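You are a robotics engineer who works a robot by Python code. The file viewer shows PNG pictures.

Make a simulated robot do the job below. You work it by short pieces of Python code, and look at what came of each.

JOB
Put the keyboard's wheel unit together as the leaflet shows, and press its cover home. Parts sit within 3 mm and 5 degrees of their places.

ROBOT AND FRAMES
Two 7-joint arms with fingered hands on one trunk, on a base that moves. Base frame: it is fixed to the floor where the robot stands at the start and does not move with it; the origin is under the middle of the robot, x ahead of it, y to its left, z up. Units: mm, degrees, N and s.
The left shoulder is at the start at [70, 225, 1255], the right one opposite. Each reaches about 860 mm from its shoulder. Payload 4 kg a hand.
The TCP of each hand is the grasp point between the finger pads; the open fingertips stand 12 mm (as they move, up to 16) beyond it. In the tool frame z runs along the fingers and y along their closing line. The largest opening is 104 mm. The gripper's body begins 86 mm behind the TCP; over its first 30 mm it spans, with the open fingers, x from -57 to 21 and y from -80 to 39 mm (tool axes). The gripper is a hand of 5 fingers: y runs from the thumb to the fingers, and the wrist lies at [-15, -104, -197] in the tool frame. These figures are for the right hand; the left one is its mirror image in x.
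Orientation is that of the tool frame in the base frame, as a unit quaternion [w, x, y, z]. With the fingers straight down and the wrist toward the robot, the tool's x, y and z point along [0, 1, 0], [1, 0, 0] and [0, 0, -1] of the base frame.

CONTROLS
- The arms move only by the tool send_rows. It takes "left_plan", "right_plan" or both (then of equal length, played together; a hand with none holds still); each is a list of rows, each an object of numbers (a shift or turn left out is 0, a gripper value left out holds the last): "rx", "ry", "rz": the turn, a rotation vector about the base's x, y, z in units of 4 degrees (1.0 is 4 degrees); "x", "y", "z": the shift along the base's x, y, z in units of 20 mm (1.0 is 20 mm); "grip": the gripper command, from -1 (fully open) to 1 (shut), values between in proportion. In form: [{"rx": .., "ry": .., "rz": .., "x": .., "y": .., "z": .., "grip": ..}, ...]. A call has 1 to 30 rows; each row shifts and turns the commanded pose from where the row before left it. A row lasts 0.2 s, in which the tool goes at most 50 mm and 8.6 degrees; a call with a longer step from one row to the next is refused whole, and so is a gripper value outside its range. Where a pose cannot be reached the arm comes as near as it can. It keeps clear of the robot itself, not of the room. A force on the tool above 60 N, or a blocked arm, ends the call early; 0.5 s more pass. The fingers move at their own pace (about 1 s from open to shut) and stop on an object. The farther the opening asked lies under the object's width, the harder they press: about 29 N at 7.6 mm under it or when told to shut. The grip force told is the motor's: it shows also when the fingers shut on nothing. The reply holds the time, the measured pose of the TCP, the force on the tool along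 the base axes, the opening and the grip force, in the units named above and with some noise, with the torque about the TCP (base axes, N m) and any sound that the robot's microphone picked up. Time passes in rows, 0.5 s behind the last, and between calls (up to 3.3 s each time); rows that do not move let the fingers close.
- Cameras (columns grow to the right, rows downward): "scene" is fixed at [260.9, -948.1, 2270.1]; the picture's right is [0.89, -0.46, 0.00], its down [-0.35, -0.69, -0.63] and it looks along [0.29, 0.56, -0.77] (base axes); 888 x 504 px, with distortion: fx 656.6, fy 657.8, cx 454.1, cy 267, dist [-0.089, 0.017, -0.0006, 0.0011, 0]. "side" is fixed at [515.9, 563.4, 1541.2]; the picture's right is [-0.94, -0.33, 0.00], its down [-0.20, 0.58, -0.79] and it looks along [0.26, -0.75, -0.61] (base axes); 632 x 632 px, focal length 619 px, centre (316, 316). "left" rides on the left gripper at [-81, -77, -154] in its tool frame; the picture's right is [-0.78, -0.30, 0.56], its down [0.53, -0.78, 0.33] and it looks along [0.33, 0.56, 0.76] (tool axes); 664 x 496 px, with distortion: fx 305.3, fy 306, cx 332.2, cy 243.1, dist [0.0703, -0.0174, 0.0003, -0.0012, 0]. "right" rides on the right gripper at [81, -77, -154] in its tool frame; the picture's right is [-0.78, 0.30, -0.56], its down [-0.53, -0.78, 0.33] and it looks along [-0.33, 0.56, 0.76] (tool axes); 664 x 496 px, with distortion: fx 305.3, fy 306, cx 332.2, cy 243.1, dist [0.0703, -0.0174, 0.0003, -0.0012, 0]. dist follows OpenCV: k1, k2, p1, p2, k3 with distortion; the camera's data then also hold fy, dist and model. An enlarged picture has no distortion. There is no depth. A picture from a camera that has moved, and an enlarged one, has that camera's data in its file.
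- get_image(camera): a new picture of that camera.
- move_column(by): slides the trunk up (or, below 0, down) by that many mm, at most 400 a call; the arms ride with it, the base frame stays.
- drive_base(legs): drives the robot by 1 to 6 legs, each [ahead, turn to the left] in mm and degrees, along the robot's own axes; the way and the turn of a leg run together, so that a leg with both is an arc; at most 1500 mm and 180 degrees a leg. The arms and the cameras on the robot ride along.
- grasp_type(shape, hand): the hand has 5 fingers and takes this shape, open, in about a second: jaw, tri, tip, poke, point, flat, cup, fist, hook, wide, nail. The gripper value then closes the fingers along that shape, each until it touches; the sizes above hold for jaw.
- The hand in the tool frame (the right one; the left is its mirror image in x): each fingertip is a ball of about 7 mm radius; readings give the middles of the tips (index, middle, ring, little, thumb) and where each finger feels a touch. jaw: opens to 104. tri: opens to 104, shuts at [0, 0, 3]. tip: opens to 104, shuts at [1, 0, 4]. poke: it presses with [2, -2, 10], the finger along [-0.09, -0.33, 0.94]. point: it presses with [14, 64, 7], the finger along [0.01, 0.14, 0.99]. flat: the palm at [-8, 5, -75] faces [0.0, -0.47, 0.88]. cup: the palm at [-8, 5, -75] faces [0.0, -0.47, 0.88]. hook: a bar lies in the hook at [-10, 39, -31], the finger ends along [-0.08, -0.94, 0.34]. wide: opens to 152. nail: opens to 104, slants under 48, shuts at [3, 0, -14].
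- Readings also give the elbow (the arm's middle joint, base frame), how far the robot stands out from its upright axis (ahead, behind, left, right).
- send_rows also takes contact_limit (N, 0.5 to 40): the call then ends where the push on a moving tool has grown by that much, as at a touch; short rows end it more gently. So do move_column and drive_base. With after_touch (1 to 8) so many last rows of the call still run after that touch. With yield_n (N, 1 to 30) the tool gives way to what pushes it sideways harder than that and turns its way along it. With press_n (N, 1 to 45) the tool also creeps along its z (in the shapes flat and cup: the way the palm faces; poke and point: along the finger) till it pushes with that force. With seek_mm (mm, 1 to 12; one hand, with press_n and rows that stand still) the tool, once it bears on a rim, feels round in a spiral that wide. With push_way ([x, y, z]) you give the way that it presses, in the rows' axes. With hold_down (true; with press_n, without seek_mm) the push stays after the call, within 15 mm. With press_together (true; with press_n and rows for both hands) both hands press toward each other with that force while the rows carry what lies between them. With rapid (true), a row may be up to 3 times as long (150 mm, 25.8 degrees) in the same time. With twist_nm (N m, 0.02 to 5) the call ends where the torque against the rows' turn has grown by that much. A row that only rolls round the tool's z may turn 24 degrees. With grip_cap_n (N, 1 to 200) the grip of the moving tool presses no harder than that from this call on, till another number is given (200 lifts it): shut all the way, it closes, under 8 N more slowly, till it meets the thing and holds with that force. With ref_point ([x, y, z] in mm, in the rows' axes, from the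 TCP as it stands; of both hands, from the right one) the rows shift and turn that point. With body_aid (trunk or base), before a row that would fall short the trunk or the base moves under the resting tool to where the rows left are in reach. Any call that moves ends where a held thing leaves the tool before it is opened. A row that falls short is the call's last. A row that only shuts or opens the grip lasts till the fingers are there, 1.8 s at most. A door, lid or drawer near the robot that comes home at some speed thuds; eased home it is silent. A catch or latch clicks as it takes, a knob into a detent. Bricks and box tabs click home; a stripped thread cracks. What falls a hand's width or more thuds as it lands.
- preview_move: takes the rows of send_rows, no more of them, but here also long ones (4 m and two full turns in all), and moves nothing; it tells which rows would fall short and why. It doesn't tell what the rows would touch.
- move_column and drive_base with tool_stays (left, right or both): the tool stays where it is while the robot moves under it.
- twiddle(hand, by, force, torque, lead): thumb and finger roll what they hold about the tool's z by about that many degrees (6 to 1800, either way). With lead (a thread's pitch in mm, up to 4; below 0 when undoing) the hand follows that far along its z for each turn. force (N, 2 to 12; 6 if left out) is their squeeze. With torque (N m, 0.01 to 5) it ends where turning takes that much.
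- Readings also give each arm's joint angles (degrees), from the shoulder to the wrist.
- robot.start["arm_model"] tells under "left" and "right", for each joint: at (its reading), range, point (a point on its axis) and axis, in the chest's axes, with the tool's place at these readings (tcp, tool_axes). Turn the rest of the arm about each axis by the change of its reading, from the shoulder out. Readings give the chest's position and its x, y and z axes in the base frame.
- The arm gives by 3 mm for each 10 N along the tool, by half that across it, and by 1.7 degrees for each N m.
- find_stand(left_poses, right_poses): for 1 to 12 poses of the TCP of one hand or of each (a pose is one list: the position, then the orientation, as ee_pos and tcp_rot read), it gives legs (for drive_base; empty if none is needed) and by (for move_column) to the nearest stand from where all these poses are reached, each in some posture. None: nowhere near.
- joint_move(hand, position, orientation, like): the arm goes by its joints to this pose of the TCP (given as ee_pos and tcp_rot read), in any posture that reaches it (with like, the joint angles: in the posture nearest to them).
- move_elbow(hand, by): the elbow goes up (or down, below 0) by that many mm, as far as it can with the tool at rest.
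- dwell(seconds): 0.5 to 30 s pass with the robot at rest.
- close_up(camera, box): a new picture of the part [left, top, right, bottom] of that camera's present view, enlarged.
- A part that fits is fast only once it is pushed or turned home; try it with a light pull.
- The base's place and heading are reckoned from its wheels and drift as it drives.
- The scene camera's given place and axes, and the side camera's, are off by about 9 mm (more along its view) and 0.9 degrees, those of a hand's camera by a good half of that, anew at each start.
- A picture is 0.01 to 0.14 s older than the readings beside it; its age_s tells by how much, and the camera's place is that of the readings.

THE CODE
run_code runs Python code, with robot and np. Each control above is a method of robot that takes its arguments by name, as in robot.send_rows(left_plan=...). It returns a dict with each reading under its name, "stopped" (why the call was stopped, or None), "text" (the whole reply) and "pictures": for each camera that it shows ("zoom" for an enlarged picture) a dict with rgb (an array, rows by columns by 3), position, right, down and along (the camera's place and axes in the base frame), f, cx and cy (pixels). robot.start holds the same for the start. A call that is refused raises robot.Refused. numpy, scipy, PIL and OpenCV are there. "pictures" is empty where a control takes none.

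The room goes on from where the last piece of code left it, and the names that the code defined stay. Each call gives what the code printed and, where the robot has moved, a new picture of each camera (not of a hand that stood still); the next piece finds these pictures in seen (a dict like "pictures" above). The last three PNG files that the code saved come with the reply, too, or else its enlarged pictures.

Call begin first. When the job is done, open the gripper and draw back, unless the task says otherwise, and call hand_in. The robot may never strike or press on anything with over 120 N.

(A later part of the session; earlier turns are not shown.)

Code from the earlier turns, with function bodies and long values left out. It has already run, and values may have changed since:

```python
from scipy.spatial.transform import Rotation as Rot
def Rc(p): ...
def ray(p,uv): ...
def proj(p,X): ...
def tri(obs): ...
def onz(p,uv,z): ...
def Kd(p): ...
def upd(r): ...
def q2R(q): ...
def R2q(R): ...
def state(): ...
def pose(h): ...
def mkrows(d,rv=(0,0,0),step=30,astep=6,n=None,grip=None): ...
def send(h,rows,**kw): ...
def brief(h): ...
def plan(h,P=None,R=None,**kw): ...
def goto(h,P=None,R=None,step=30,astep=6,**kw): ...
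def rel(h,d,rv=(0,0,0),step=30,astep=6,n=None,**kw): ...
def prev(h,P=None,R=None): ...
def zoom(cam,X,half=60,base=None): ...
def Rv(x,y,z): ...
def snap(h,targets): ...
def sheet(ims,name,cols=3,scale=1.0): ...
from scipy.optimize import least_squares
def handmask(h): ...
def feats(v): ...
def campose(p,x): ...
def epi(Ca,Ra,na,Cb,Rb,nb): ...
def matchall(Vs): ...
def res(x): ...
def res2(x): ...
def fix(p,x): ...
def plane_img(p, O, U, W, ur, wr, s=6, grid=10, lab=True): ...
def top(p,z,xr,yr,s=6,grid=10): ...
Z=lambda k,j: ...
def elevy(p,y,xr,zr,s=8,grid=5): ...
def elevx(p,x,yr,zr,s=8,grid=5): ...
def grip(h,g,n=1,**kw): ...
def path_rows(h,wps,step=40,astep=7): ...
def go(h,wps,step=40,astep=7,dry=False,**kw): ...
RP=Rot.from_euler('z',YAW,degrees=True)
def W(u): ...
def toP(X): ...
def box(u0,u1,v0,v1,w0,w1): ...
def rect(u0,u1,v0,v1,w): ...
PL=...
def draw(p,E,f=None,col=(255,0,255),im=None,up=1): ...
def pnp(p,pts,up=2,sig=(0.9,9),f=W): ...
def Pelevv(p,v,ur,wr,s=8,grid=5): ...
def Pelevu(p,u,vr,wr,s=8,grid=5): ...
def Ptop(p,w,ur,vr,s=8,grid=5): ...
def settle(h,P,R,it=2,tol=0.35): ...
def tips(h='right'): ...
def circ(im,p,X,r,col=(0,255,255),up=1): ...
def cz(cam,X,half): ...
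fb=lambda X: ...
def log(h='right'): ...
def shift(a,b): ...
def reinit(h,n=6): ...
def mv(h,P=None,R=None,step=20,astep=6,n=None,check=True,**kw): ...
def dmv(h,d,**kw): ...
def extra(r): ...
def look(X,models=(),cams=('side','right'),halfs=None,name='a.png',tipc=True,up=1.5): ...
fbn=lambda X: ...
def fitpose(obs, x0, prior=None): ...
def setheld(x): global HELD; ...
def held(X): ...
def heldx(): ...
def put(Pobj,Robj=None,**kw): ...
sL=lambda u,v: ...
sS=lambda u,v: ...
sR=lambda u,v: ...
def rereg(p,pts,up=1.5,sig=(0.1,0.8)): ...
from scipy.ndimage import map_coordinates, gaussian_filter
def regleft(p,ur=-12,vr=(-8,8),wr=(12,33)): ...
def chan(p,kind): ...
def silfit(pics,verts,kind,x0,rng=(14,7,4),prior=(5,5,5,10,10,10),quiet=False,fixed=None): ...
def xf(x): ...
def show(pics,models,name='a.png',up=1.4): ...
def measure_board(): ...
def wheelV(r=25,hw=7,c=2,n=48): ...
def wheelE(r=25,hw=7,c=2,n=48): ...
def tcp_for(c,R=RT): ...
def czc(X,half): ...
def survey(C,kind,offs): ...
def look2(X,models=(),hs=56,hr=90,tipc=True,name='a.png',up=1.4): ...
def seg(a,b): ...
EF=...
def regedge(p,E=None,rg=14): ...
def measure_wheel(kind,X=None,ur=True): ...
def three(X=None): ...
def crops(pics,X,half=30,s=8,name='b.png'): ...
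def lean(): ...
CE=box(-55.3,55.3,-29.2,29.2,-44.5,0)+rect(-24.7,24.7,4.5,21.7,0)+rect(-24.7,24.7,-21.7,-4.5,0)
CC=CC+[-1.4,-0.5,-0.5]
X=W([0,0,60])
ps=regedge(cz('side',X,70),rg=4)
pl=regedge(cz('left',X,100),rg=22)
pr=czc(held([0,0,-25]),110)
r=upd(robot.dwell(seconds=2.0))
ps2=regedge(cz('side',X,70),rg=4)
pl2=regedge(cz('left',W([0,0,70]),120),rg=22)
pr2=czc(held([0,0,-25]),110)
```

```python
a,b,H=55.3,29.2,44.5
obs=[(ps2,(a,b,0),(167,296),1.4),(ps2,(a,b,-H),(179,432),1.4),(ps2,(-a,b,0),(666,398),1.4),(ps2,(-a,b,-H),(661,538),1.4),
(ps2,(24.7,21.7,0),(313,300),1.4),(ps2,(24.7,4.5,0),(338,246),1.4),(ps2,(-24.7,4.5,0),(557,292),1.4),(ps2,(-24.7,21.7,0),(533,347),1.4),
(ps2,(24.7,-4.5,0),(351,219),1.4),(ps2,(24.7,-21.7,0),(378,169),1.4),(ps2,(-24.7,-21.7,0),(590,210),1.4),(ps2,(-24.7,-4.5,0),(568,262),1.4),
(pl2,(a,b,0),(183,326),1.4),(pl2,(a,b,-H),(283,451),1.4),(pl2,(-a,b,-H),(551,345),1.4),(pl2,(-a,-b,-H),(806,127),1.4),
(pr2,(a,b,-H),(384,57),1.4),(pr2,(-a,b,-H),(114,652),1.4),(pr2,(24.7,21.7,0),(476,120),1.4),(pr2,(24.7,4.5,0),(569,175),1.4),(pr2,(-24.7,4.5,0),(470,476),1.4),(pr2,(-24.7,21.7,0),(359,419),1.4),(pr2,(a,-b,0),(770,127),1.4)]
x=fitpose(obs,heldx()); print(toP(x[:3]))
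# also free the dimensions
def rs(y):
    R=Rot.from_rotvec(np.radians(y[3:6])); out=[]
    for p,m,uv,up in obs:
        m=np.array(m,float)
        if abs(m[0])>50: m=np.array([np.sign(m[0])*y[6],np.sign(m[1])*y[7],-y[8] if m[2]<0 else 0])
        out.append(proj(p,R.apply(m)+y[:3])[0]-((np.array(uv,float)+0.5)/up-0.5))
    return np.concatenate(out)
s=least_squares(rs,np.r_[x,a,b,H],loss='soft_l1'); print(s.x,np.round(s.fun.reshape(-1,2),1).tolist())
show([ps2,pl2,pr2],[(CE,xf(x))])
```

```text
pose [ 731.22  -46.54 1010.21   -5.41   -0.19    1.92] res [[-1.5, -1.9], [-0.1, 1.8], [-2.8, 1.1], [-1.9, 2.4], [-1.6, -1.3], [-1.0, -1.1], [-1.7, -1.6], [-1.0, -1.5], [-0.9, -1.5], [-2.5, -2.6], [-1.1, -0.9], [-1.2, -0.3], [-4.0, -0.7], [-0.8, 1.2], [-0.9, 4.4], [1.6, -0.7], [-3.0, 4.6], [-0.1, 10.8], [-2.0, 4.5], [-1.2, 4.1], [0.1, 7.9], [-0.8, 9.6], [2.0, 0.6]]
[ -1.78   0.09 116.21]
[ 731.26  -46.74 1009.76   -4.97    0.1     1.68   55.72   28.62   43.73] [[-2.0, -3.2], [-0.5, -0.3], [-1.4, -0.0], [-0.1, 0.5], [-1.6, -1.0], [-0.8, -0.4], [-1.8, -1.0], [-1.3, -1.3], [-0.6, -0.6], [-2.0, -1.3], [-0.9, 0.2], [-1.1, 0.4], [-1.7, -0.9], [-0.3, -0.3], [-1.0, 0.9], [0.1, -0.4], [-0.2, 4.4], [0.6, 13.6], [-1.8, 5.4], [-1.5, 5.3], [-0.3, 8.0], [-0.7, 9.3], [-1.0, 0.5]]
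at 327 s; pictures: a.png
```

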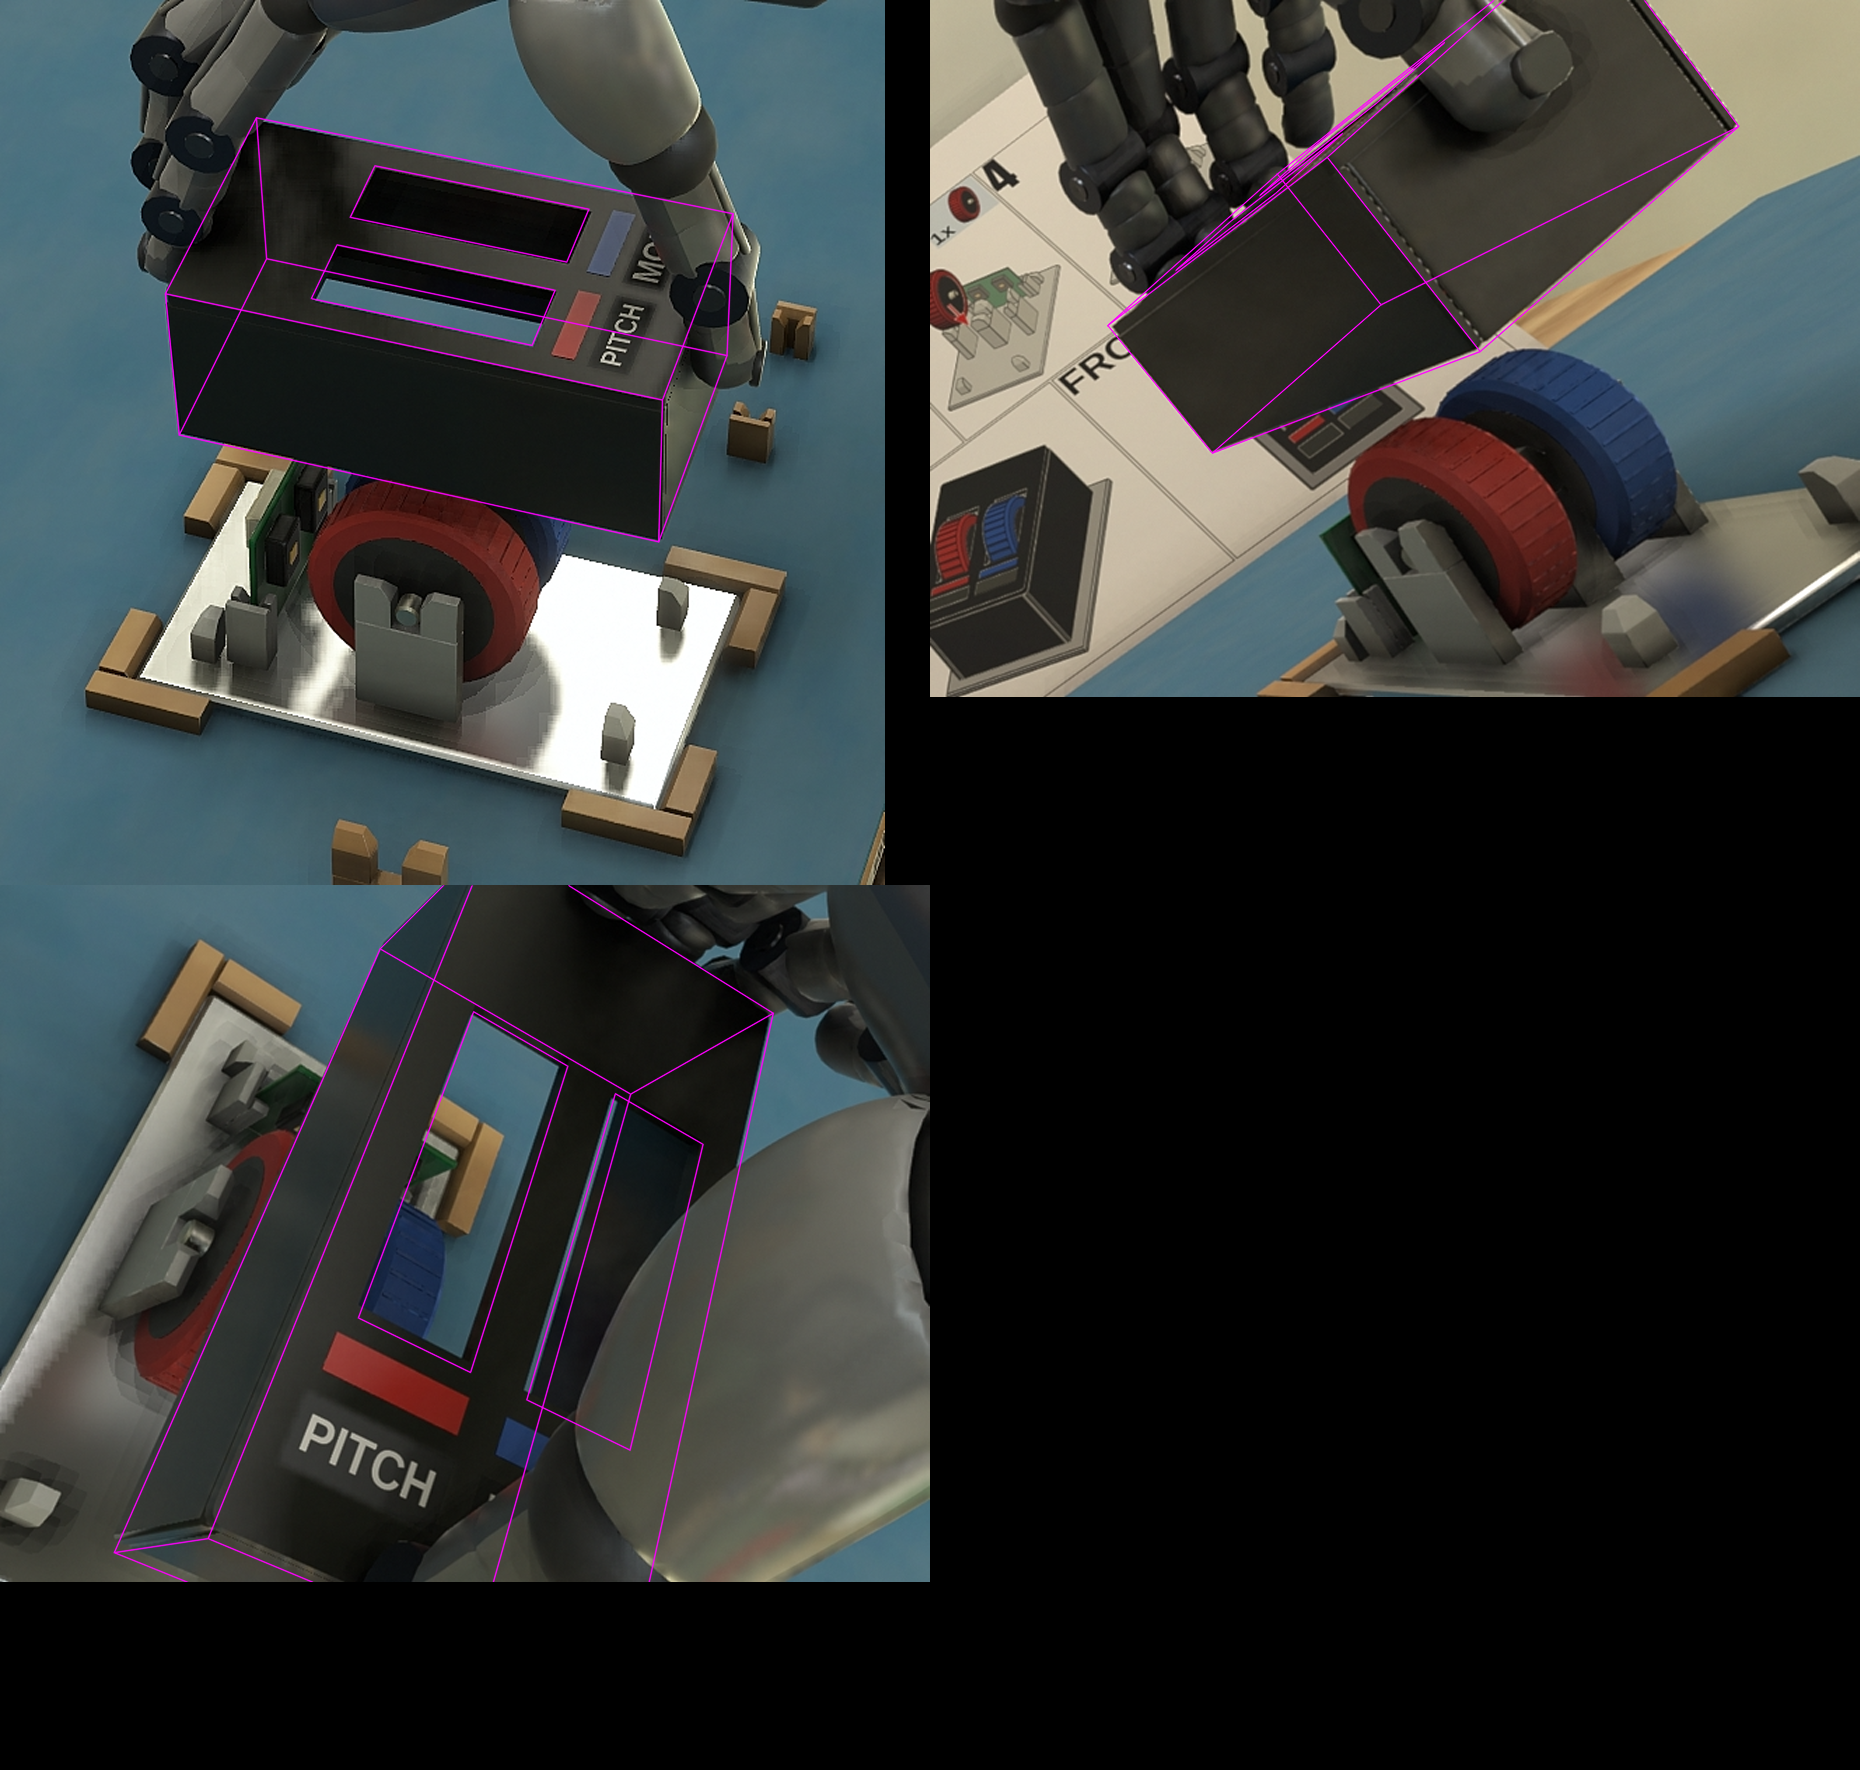

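```python
DIM=[55.7,28.6,43.7]
def cedges(cam,D=None):
    a,b,H=DIM if D is None else D
    win=lambda v0,v1:[((-24.7,v0,0),(24.7,v0,0)),((-24.7,v1,0),(24.7,v1,0)),((24.7,v0,0),(24.7,v1,0)),((-24.7,v0,0),(-24.7,v1,0))]
    if cam=='side': return [((a,b,-H),(-a,b,-H)),((a,b,-3),(a,b,-H)),((a,-b,0),(-28,-b,0)),((-a,b,-H),(-a,-10,-H))]+win(4.5,21.7)+win(-21.7,-4.5)
    if cam=='left': return [((a,b,0),(a,b,-H)),((a,b,-H),(-a,b,-H)),((-a,b,-H),(-a,-b,-H)),((-a,-b,-3),(-a,-b,-H))]
    if cam=='right': return [((a,b,-H),(-a,b,-H)),((a,b,0),(a,b,-H)),((a,-b,0),(32,-b,0)),((-24.7,21.7,0),(24.7,21.7,0)),((-24.7,4.5,0),(-24.7,21.7,0))]
def cmodel(D=None):
    a,b,H=DIM if D is None else D
    return np.array(list(box((-a,-b,-H),(a,b,0)))+list(np.array(CE)[12:])) if False else np.array([[(np.sign(p[0])*a,np.sign(p[1])*b,-H if p[2]<0 else 0) for p in e] for e in np.array(CE)[:12]]+list(np.array(CE)[12:]),float)
def efit(pics,x0,rgs=(10,5,3),free=False,verbose=True):
    # pics: dict cam->pic
    y=np.r_[x0,DIM]; G={}
    for c,p in pics.items():
        G[c]=gaussian_filter(np.log(p['rgb'].astype(np.float32)+12),(0.9,0.9,0))
    def pts(c,y):
        R=Rot.from_rotvec(np.radians(y[3:6])); out=[]
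        for A,B in cedges(c,y[6:9]):
            A=np.array(A,float);B=np.array(B,float); m=int(max(4,np.linalg.norm(np.array(cedges(c)[len(out)][1])-np.array(cedges(c)[len(out)][0]))//2.5)); t=0.06+0.88*(np.arange(m)+.5)/m
            out.append(proj(pics[c],R.apply(A+t[:,None]*(B-A))+y[:3]))
        return out
    for rg in rgs:
        T={}
        for c in pics:
            L=[]
            for q in pts(c,y):
                d=q[-1]-q[0]; n=np.array([d[1],-d[0]])/np.linalg.norm(d); s_=np.arange(-rg-1,rg+1.01,0.25)
                S=q[:,None,:]+s_[None,:,None]*n
                I=np.stack([map_coordinates(G[c][:,:,k],[S[...,1],S[...,0]],order=1,mode='nearest') for k in range(3)],-1)
                g=np.linalg.norm(I[:,8:]-I[:,:-8],axis=-1); ss=s_[4:-4]; k=(g*np.exp(-0.5*(ss/(1.2*rg))**2)).argmax(1)
                hh,ww=G[c].shape[:2]; ok=(g[np.arange(len(q)),k]>0.12)&(q[:,0]>3)&(q[:,1]>3)&(q[:,0]<ww-4)&(q[:,1]<hh-4)
                L.append((q+ss[k][:,None]*n,n,ok))
            T[c]=L
        def rs(z):
            yy=np.r_[z,y[6:]] if not free else z
            return np.concatenate([((q-t)@n)*ok for c in pics for q,(t,n,ok) in zip(pts(c,yy),T[c])])
        s=least_squares(rs,y if free else y[:6],loss='cauchy',f_scale=1.0); y=s.x if free else np.r_[s.x,y[6:]]
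    if verbose:
        for c in pics: print(c,[ (round(float(np.median(((q-t)@n)[ok])),1) if ok.any() else None,int(ok.sum())) for q,(t,n,ok) in zip(pts(c,y),T[c])])
        Rr=RP.inv()*Rot.from_rotvec(np.radians(y[3:6]))
        print('top',np.round(toP(y[:3]),2),'bottom',np.round(toP(xf(y[:6])([0,0,-y[8]])),2),'rot',np.round(Rr.as_rotvec(degrees=True),2),'dim',np.round(y[6:],2))
    return y if free else y[:6]
y=efit({'side':ps2,'left':pl2},x,free=True)
pr2r=regedge(pr2,rg=10)
y=efit({'side':ps2,'left':pl2,'right':pr2r},y[:6],free=True)
y0=efit({'side':ps,'left':pl},y[:6])
print(np.array(EF).tolist())
```

```text
side [(0.0, 44), (0.0, 16), (-0.2, 33), (0.1, 15), (-0.0, 19), (-0.0, 19), (-0.7, 6), (-0.2, 6), (-0.0, 19), (-0.3, 19), (0.5, 6), (-0.7, 6)]
left [(-0.0, 17), (0.0, 44), (0.0, 22), (-0.0, 11)]
top [ -2.08   0.21 115.94] bottom [-2.11 -3.76 72.36] rot [-5.2   0.06  0.52] dim [55.67 28.99 43.76]
reg px [ 0.03  5.25 -8.25] mm [-2.26 -0.14 -1.61]
side [(-1.1, 44), (0.4, 16), (-1.1, 33), (0.1, 15), (-0.1, 19), (-0.3, 19), (0.1, 6), (-0.5, 6), (-0.3, 19), (-0.3, 19), (0.5, 6), (-0.2, 6)]
left [(-0.7, 17), (-0.2, 44), (0.5, 22), (0.2, 11)]
right [(0.3, 44), (-1.8, 7), (2.1, 9), (0.2, 19), (None, 0)]
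top [ -2.49   1.57 117.18] bottom [-2.45 -2.3  72.48] rot [-4.94 -0.06  0.07] dim [55.52 28.45 44.87]
side [(0.7, 44), (0.1, 16), (-1.2, 33), (0.2, 15), (0.5, 19), (0.2, 19), (-0.5, 6), (0.1, 6), (0.2, 19), (0.2, 19), (0.2, 6), (-0.8, 6)]
left [(0.3, 17), (0.5, 44), (-0.1, 22), (-1.8, 2)]
top [ -1.05   0.82 116.38] bottom [-1.27 -3.19 72.87] rot [-5.26  0.32  0.57] dim [55.7 28.6 43.7]
[[[-12.0, 21.2, 0.0], [-12.0, 21.2, 25.0]], [[-12.0, 26.1, 0.0], [-12.0, 26.1, 25.0]], [[-12.0, 21.2, 0.0], [-12.0, 26.1, 0.0]], [[-12.0, 26.1, 0.0], [12.0, 26.1, 0.0]], [[-12.0, -5.0, 0.0], [-12.0, -5.0, 25.0]], [[-12.0, 5.0, 0.0], [-12.0, 5.0, 25.0]], [[-12.0, -5.0, 0.0], [-12.0, 5.0, 0.0]], [[-12.0, 5.0, 0.0], [12.0, 5.0, 0.0]], [[-12.0, -26.1, 0.0], [-12.0, -26.1, 25.0]], [[-12.0, -21.2, 0.0], [-12.0, -21.2, 25.0]], [[-12.0, -26.1, 0.0], [-12.0, -21.2, 0.0]], [[-12.0, -21.2, 0.0], [12.0, -21.2, 0.0]], [[12.2, 26.1, 0.0], [12.2, 26.1, 36.0]], [[45.0, 24.1, 0.0], [45.0, 24.1, 18.0]], [[35.0, 24.1, 0.0], [45.0, 24.1, 0.0]], [[-52.8, 19.5, 0.0], [-52.8, 26.4, 0.0]], [[-52.8, 19.5, 0.0], [-52.8, 19.5, 8.0]], [[-52.8, 26.4, 0.0], [-52.8, 26.4, 8.0]], [[-52.8, -19.5, 0.0], [-52.8, -26.4, 0.0]], [[-52.8, -19.5, 0.0], [-52.8, -19.5, 8.0]], [[-52.8, -26.4, 0.0], [-52.8, -26.4, 8.0]]]
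at 327 s; pictures: none, as the robot has not moved
```

```python
DIM=[55.6,28.9,43.8]
x=efit({'side':ps2,'left':pl2},x); setheld(x)
def meas(X=None,hs=66,hl=105,sh=True,rgs=(10,5,3)):
    global PS,PLf,PRr
    X=(held([0,0,-10])+W([0,0,10]))/2 if X is None else X
    PS=regedge(cz('side',X,hs),rg=4); PLf=regedge(cz('left',X,hl),rg=14); PRr=czc(held([0,5,-35]),110)
    x=efit({'side':PS,'left':PLf},heldx(),rgs=rgs)
    if sh: show([PS,PLf,PRr],[(cmodel(),xf(x)),(PL,W)])
    return x
r=put(W([0,0,100]),step=6,astep=2)
for k in ['right_width','right_grip_force','right_fingertips','right_touch']: print(k,r.get(k))
x=meas()
```

```text
side [(0.1, 44), (0.5, 16), (-0.2, 33), (0.2, 15), (-0.0, 19), (-0.0, 19), (-0.6, 6), (-0.1, 6), (-0.3, 19), (-0.3, 19), (0.4, 6), (-0.5, 6)]
left [(-0.0, 17), (0.0, 44), (0.0, 23), (-0.4, 11)]
top [ -2.12   0.27 115.99] bottom [-2.12 -3.75 72.37] rot [-5.27  0.02  0.64] dim [55.6 28.9 43.8]
cmd [734.2  -42.99 986.01] read-cmd [ 0.   -1.31 -0.71] [-0.    0.04  0.27] F [1.2, 0.0, -0.7] w 111.0 gf 4.3
right_width 111.0
right_grip_force 4.3
right_fingertips [[6.1, 62.3, 1.0], [-11.7, 61.7, 1.6], [-27.8, 61.3, -1.6], [-43.6, 53.7, -17.2], [2.0, -59.8, 1.4]]
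right_touch [[7.3, 55.9, -7.5], [-11.0, 56.1, 2.1], [-26.6, 55.9, -3.9], None, [0.4, -53.6, -8.4]]
reg px [ 0.03 -1.5  -0.25] mm [-0.45 -0.11 -0.06]
reg px [ 0.04 -2.75 -6.25] mm [-0.21  0.41 -1.88]
side [(-0.2, 43), (0.1, 16), (-0.2, 33), (0.9, 14), (0.2, 19), (2.9, 19), (1.0, 6), (-0.1, 6), (-0.0, 19), (-0.0, 19), (0.1, 6), (-1.0, 6)]
left [(0.2, 17), (0.5, 44), (0.0, 23), (0.3, 10)]
top [  1.47  -0.29 100.15] bottom [ 1.52 -0.63 56.35] rot [-0.45 -0.07 -0.1 ] dim [55.6 28.9 43.8]
at 328 s; pictures: scene, right, side, a.png
```

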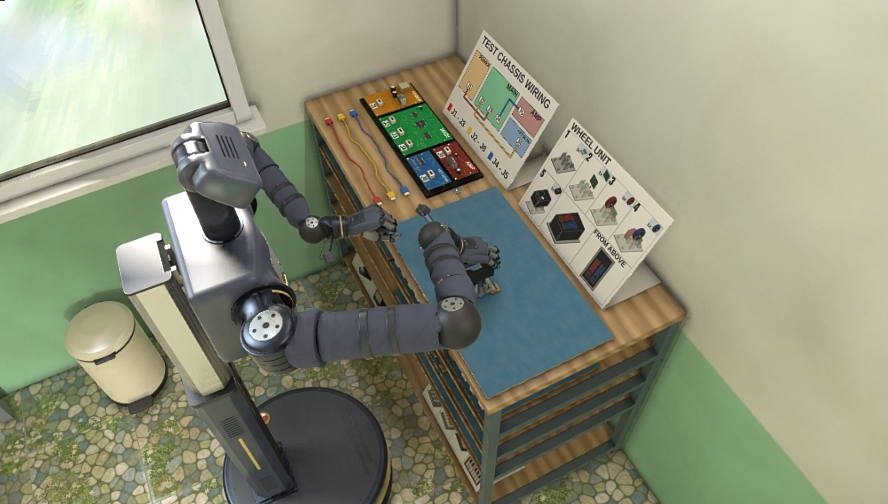

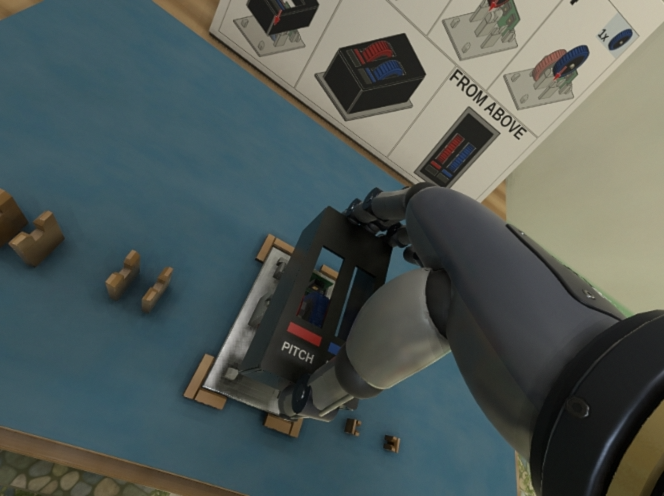

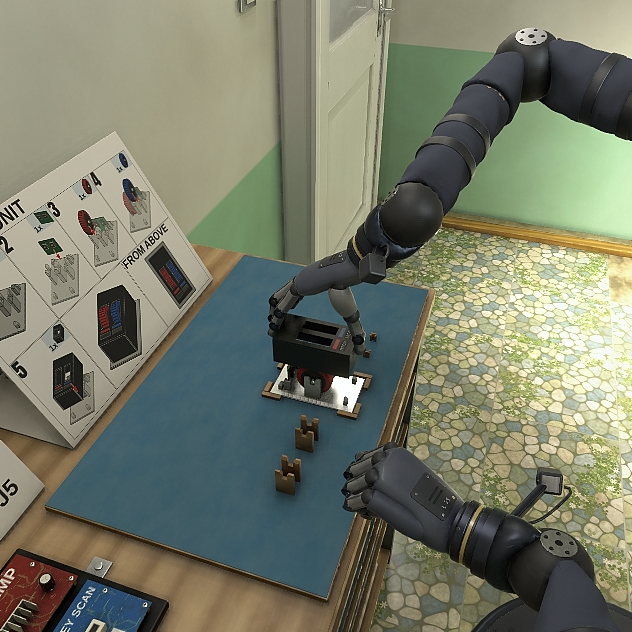

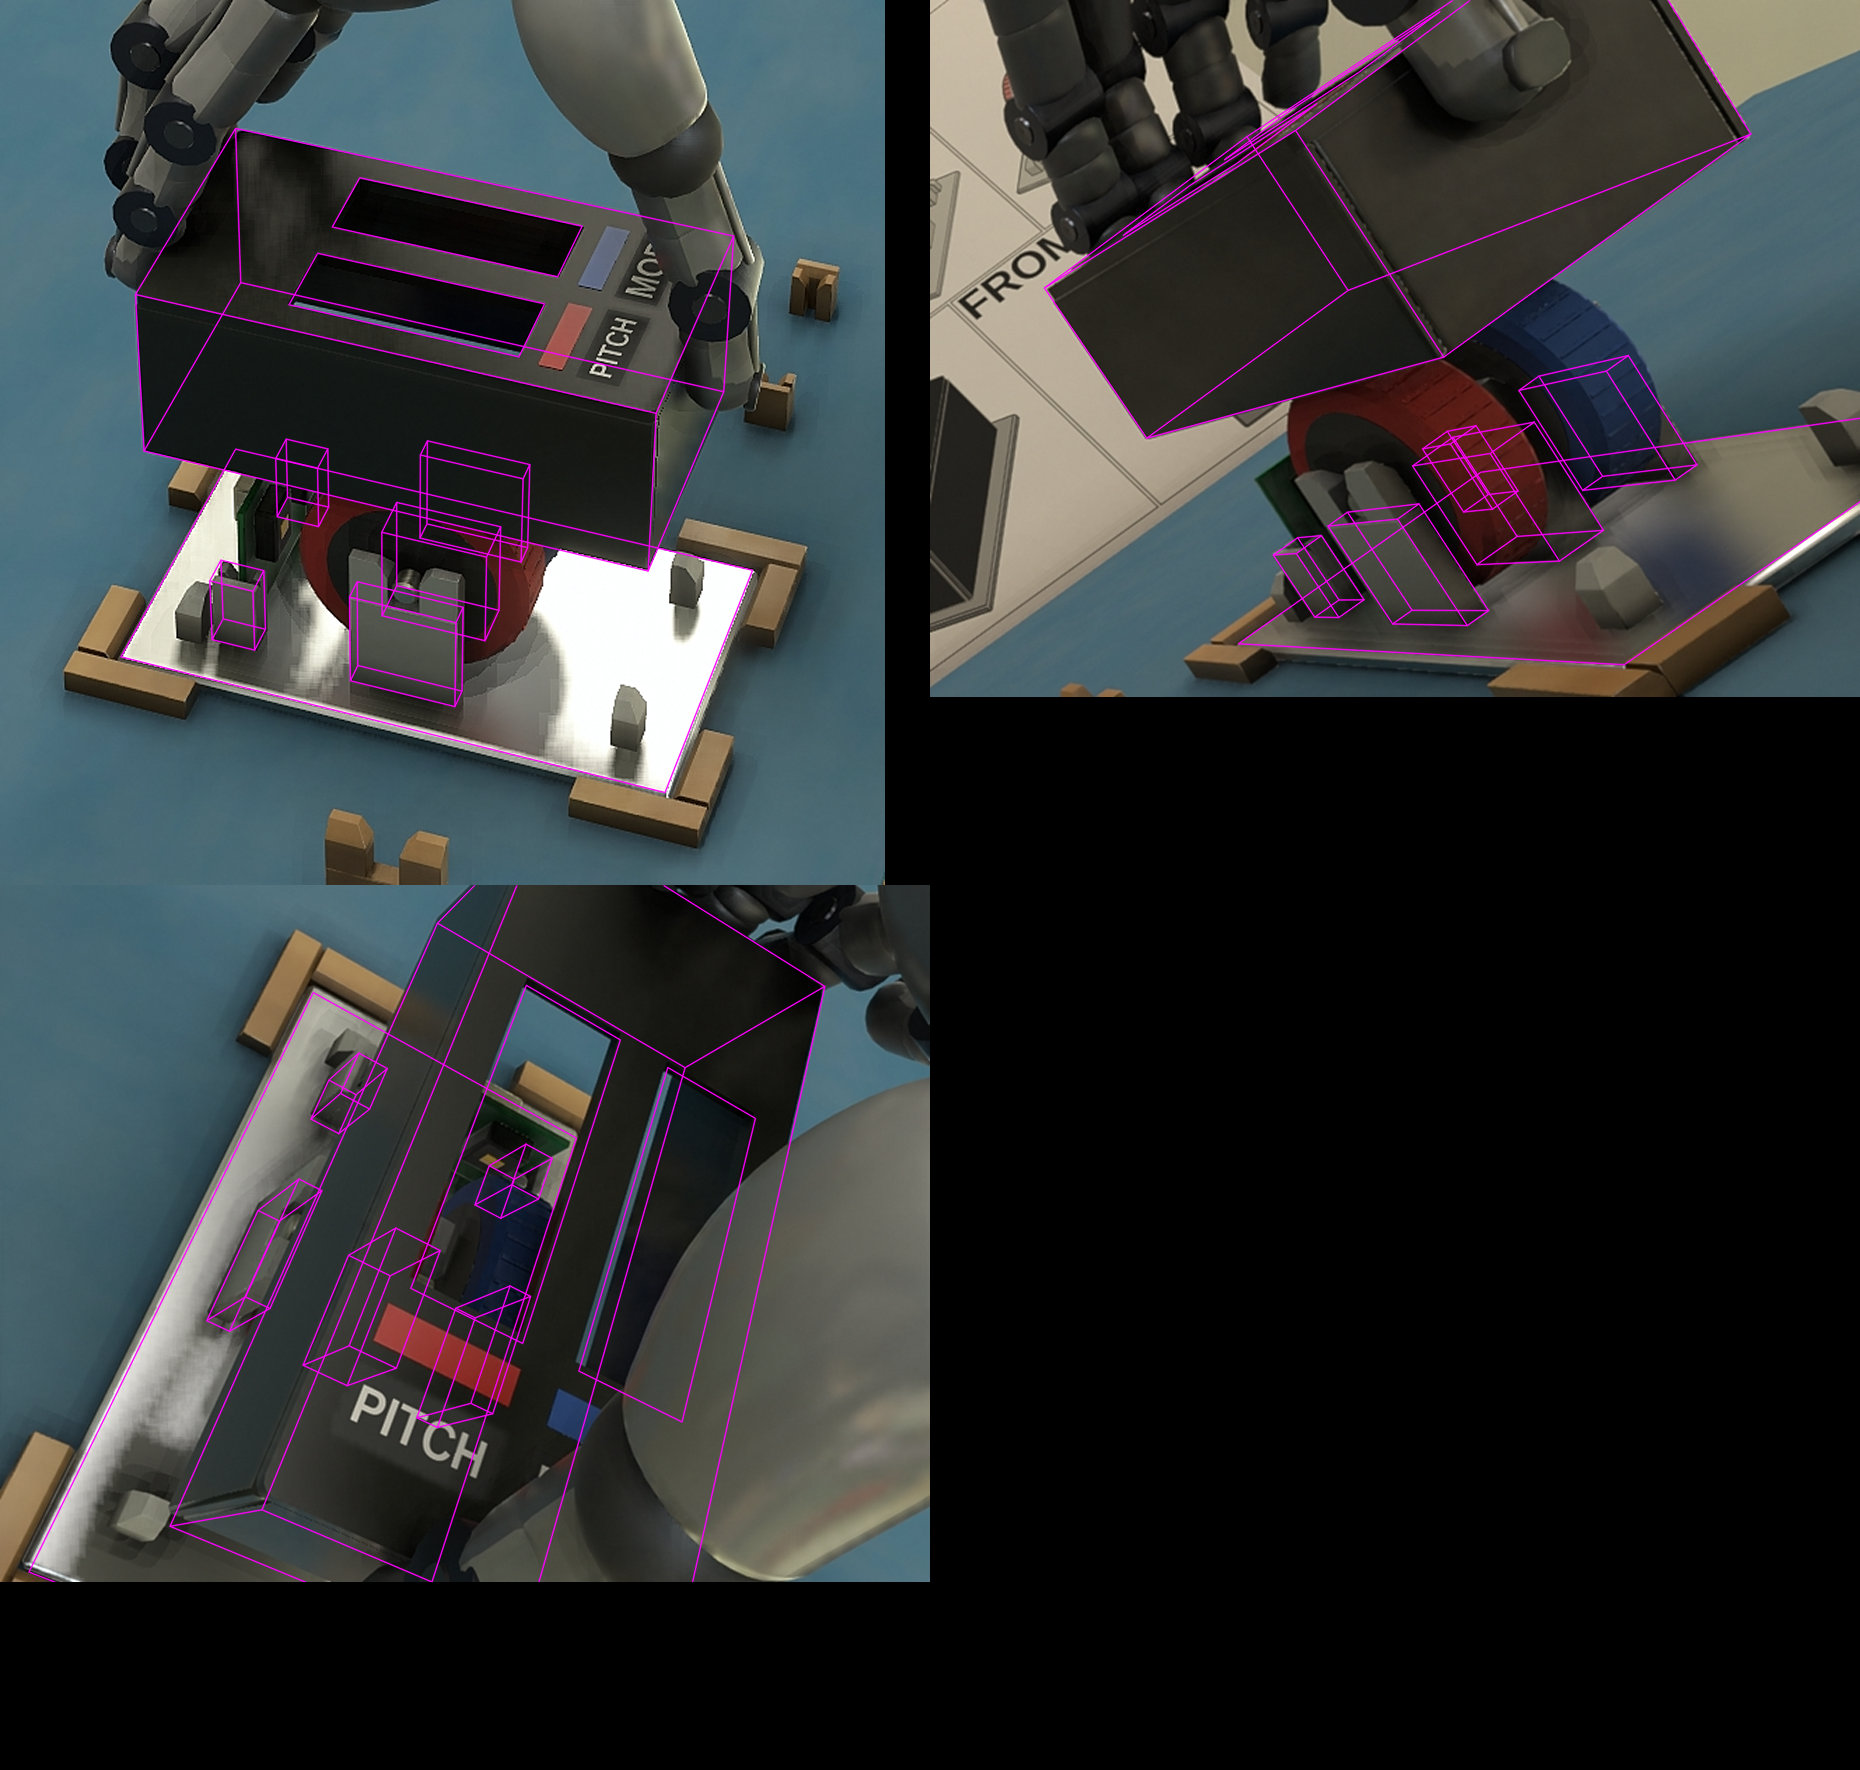

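```python
setheld(x)
r=put(W([0.5,0,85]),step=4,astep=2,contact_limit=3); extra(r)
for k in ['right_width','right_grip_force','right_fingertips']: print(k,r.get(k))
x=meas()
```

```text
cmd [733.21 -42.66 970.89] read-cmd [ 0.59 -1.74 -0.29] [-0.2  -0.11  0.17] F [-0.3, -0.5, -0.9] w 99.1 gf 3.6
['right_touch: [[5.6, 56.4, -5.2], [-11.5, 56.1, 1.3], [-28.6, 56.3, -4.4], -, [1.3, -54.1, -6.5]]']
right_width 99.1
right_grip_force 3.6
right_fingertips [[5.3, 63.1, 2.0], [-11.7, 61.7, 1.6], [-26.7, 61.1, 0.1], [-43.6, 53.7, -17.2], [1.2, -60.9, 0.7]]
reg px [ 0.03 -1.5  -0.25] mm [-0.45 -0.11 -0.06]
reg px [ 0.04 -3.25 -7.  ] mm [-0.23  0.42 -2.13]
side [(-0.0, 43), (0.5, 16), (-0.3, 33), (1.0, 15), (0.3, 19), (0.5, 19), (1.1, 6), (-0.0, 6), (0.0, 19), (0.0, 19), (-0.0, 6), (-1.0, 6)]
left [(0.3, 17), (1.4, 44), (-0.0, 23), (-0.0, 15)]
top [ 1.   -0.55 83.07] bottom [ 1.16 -1.38 39.28] rot [-1.08 -0.21 -0.45] dim [55.6 28.9 43.8]
at 329 s; pictures: scene, right, side, a.png
```

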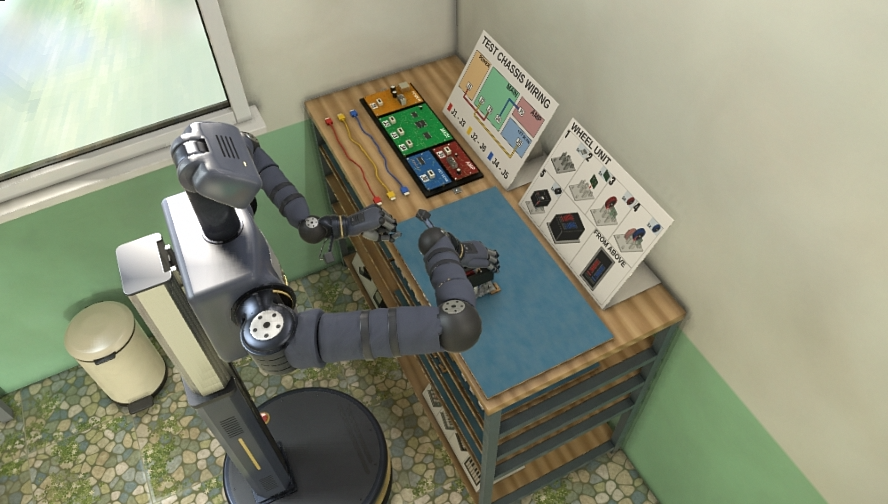

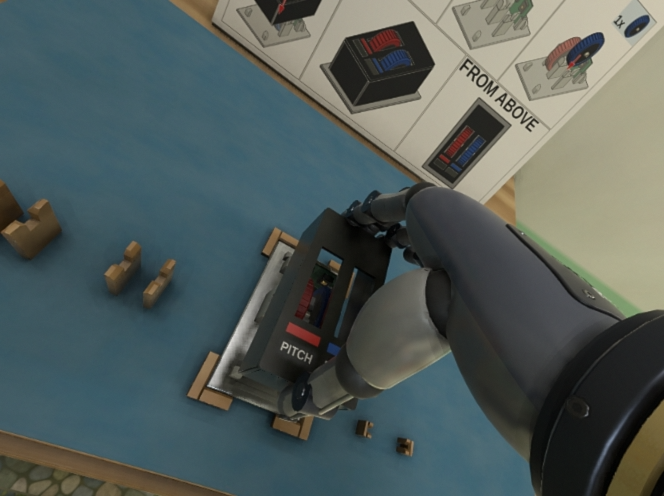

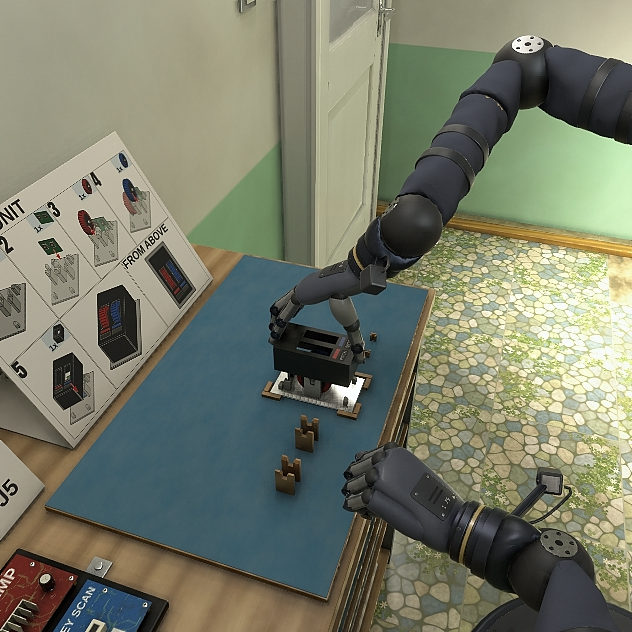

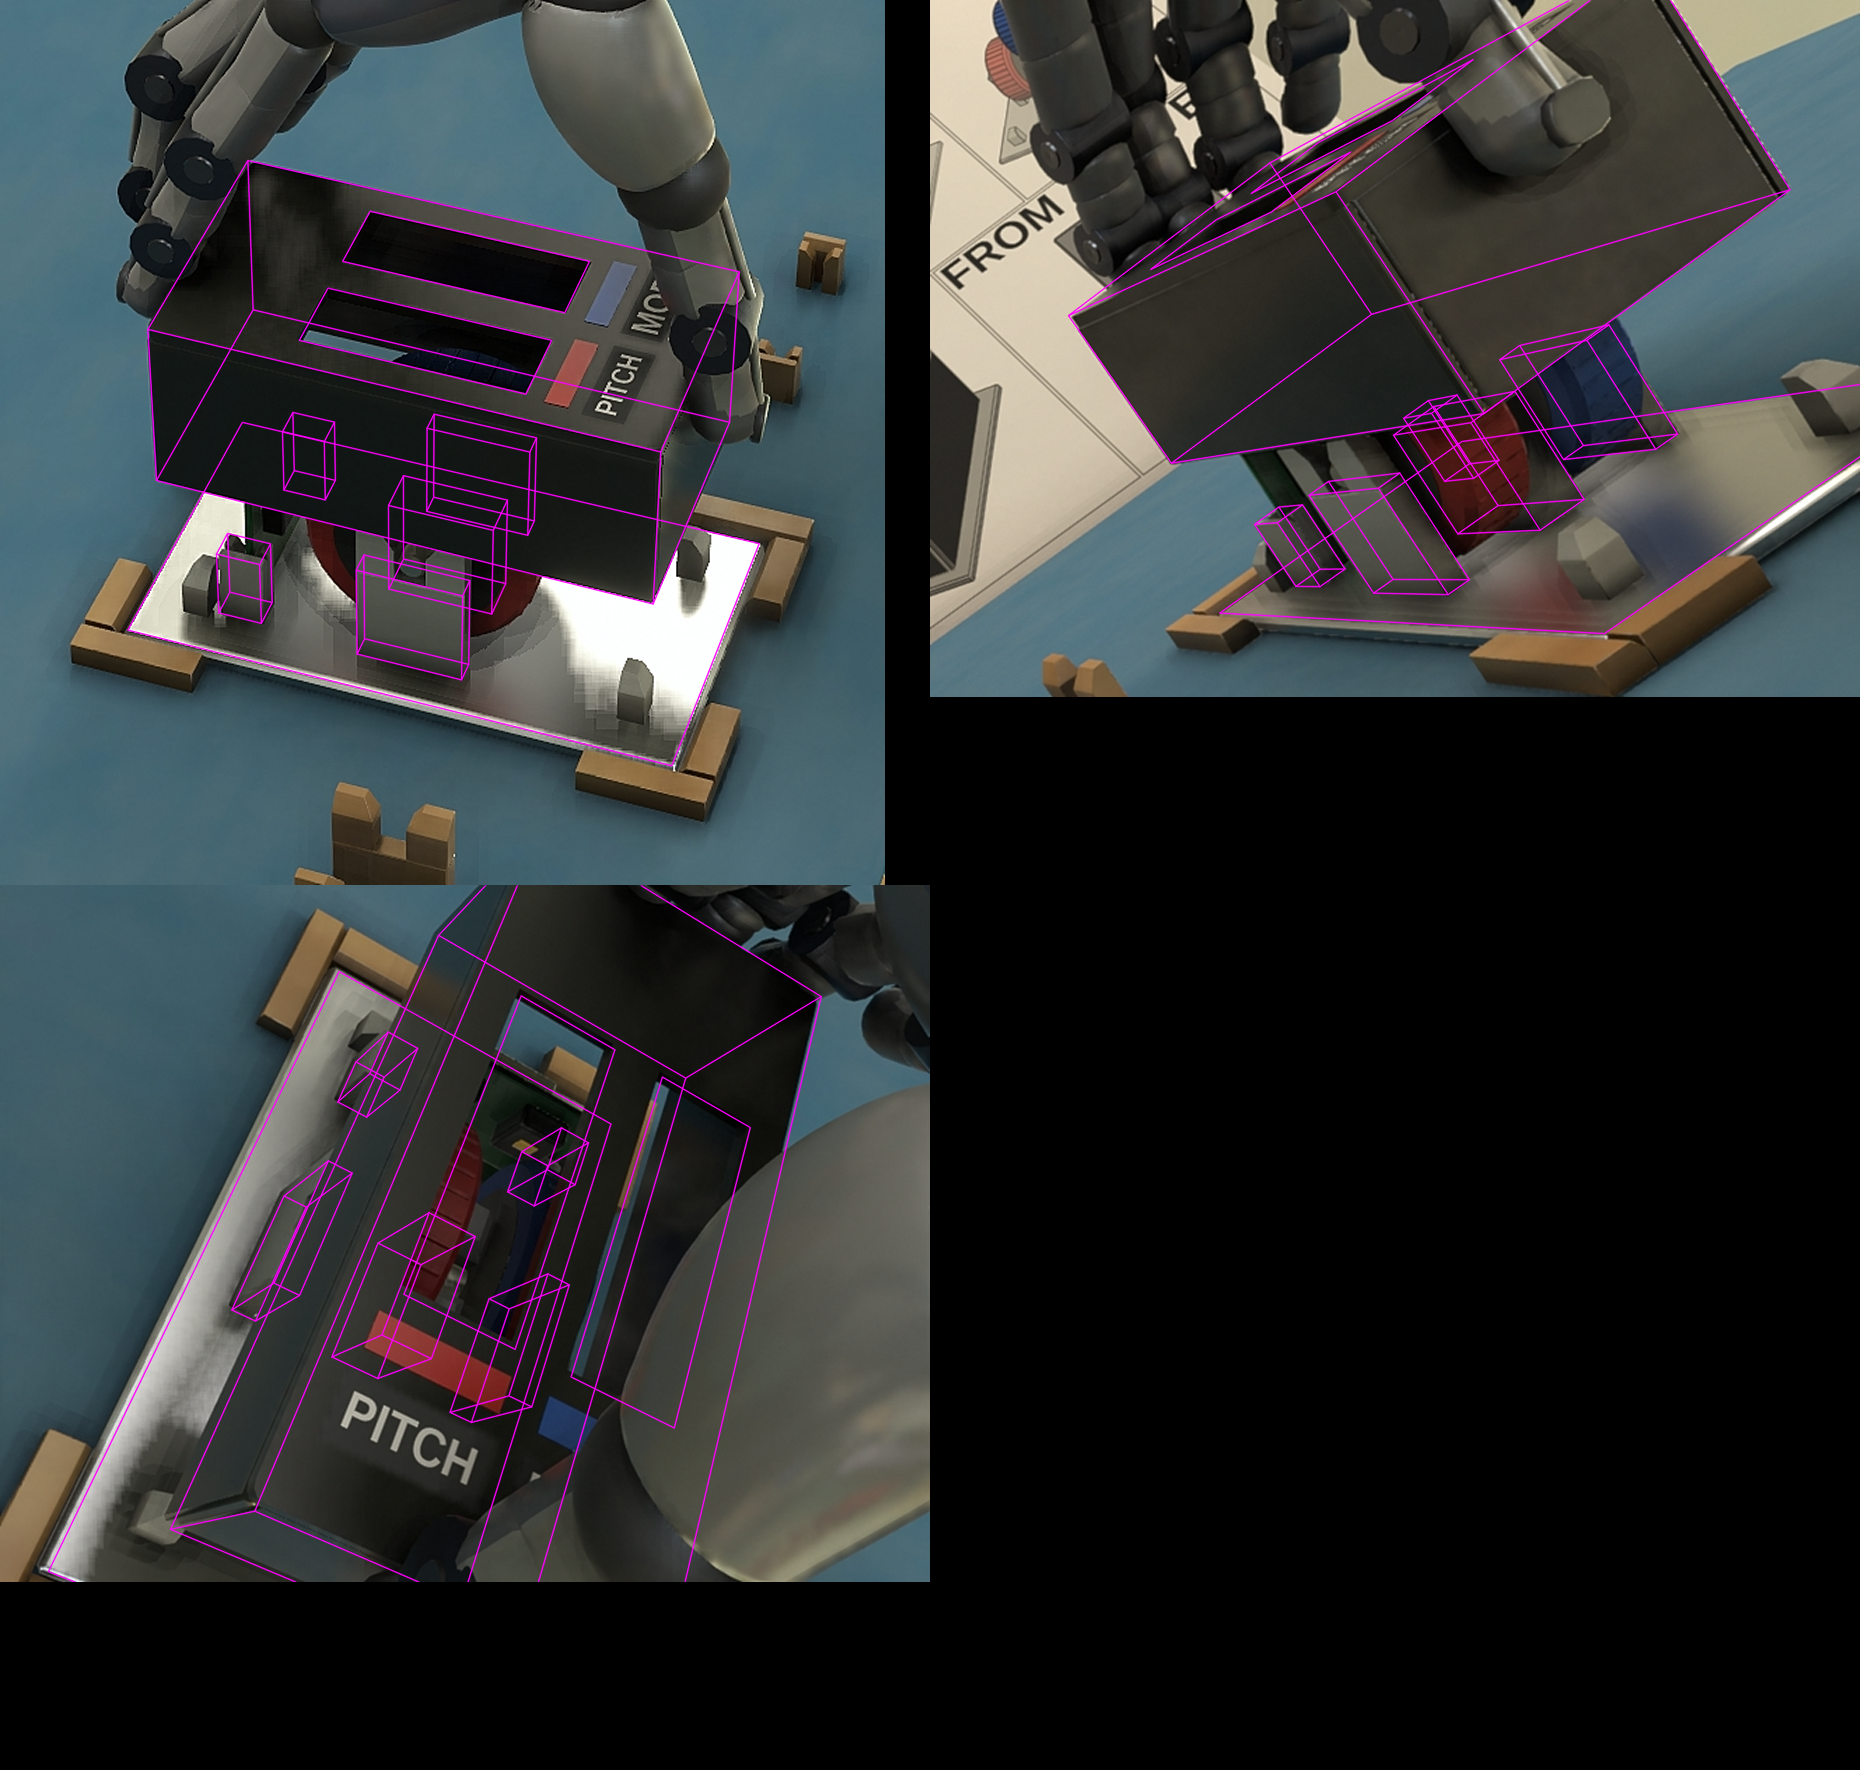

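```python
setheld(x)
r=put(W([0.2,0.1,83.3]),step=1,astep=1,n=1)
r=put(W([0.2,0.1,75]),step=2.1,contact_limit=2.5); extra(r)
for k in ['right_width','right_grip_force','right_fingertips']: print(k,r.get(k))
x=meas()
```

```text
cmd [732.33 -41.91 971.21] read-cmd [-0.53 -1.49 -0.31] [-0.06 -0.13  0.3 ] F [-0.1, 0.3, 0.3] w 99.0 gf 6.6
cmd [732.33 -41.91 962.91] read-cmd [ 0.77 -0.69 -1.11] [-0.06 -0.12  0.13] F [0.9, 0.7, -0.5] w 99.0 gf 2.7
['right_touch: [[5.0, 55.0, -0.5], [-11.3, 54.3, 3.1], [-26.8, 53.8, -1.9], -, [0.7, -56.2, -6.1]]']
right_width 99.0
right_grip_force 2.7
right_fingertips [[6.2, 60.6, 2.2], [-11.5, 60.5, 3.1], [-26.5, 58.7, 0.2], [-42.1, 51.5, -15.0], [-0.6, -62.3, 0.1]]
reg px [ 0.03 -1.    0.25] mm [-0.27 -0.15  0.06]
reg px [ 0.03 -2.5  -6.  ] mm [-0.2   0.42 -1.78]
side [(0.2, 44), (0.6, 16), (-0.3, 33), (0.6, 14), (0.3, 19), (0.2, 19), (0.9, 6), (0.0, 6), (-0.0, 19), (0.1, 19), (0.1, 6), (-0.8, 6)]
left [(0.1, 17), (0.5, 44), (-0.2, 23), (-0.0, 16)]
top [-1.8   1.03 71.79] bottom [-3.56 -0.48 28.05] rot [-1.96  2.31  0.42] dim [55.6 28.9 43.8]
at 331 s; pictures: scene, right, side, a.png
```

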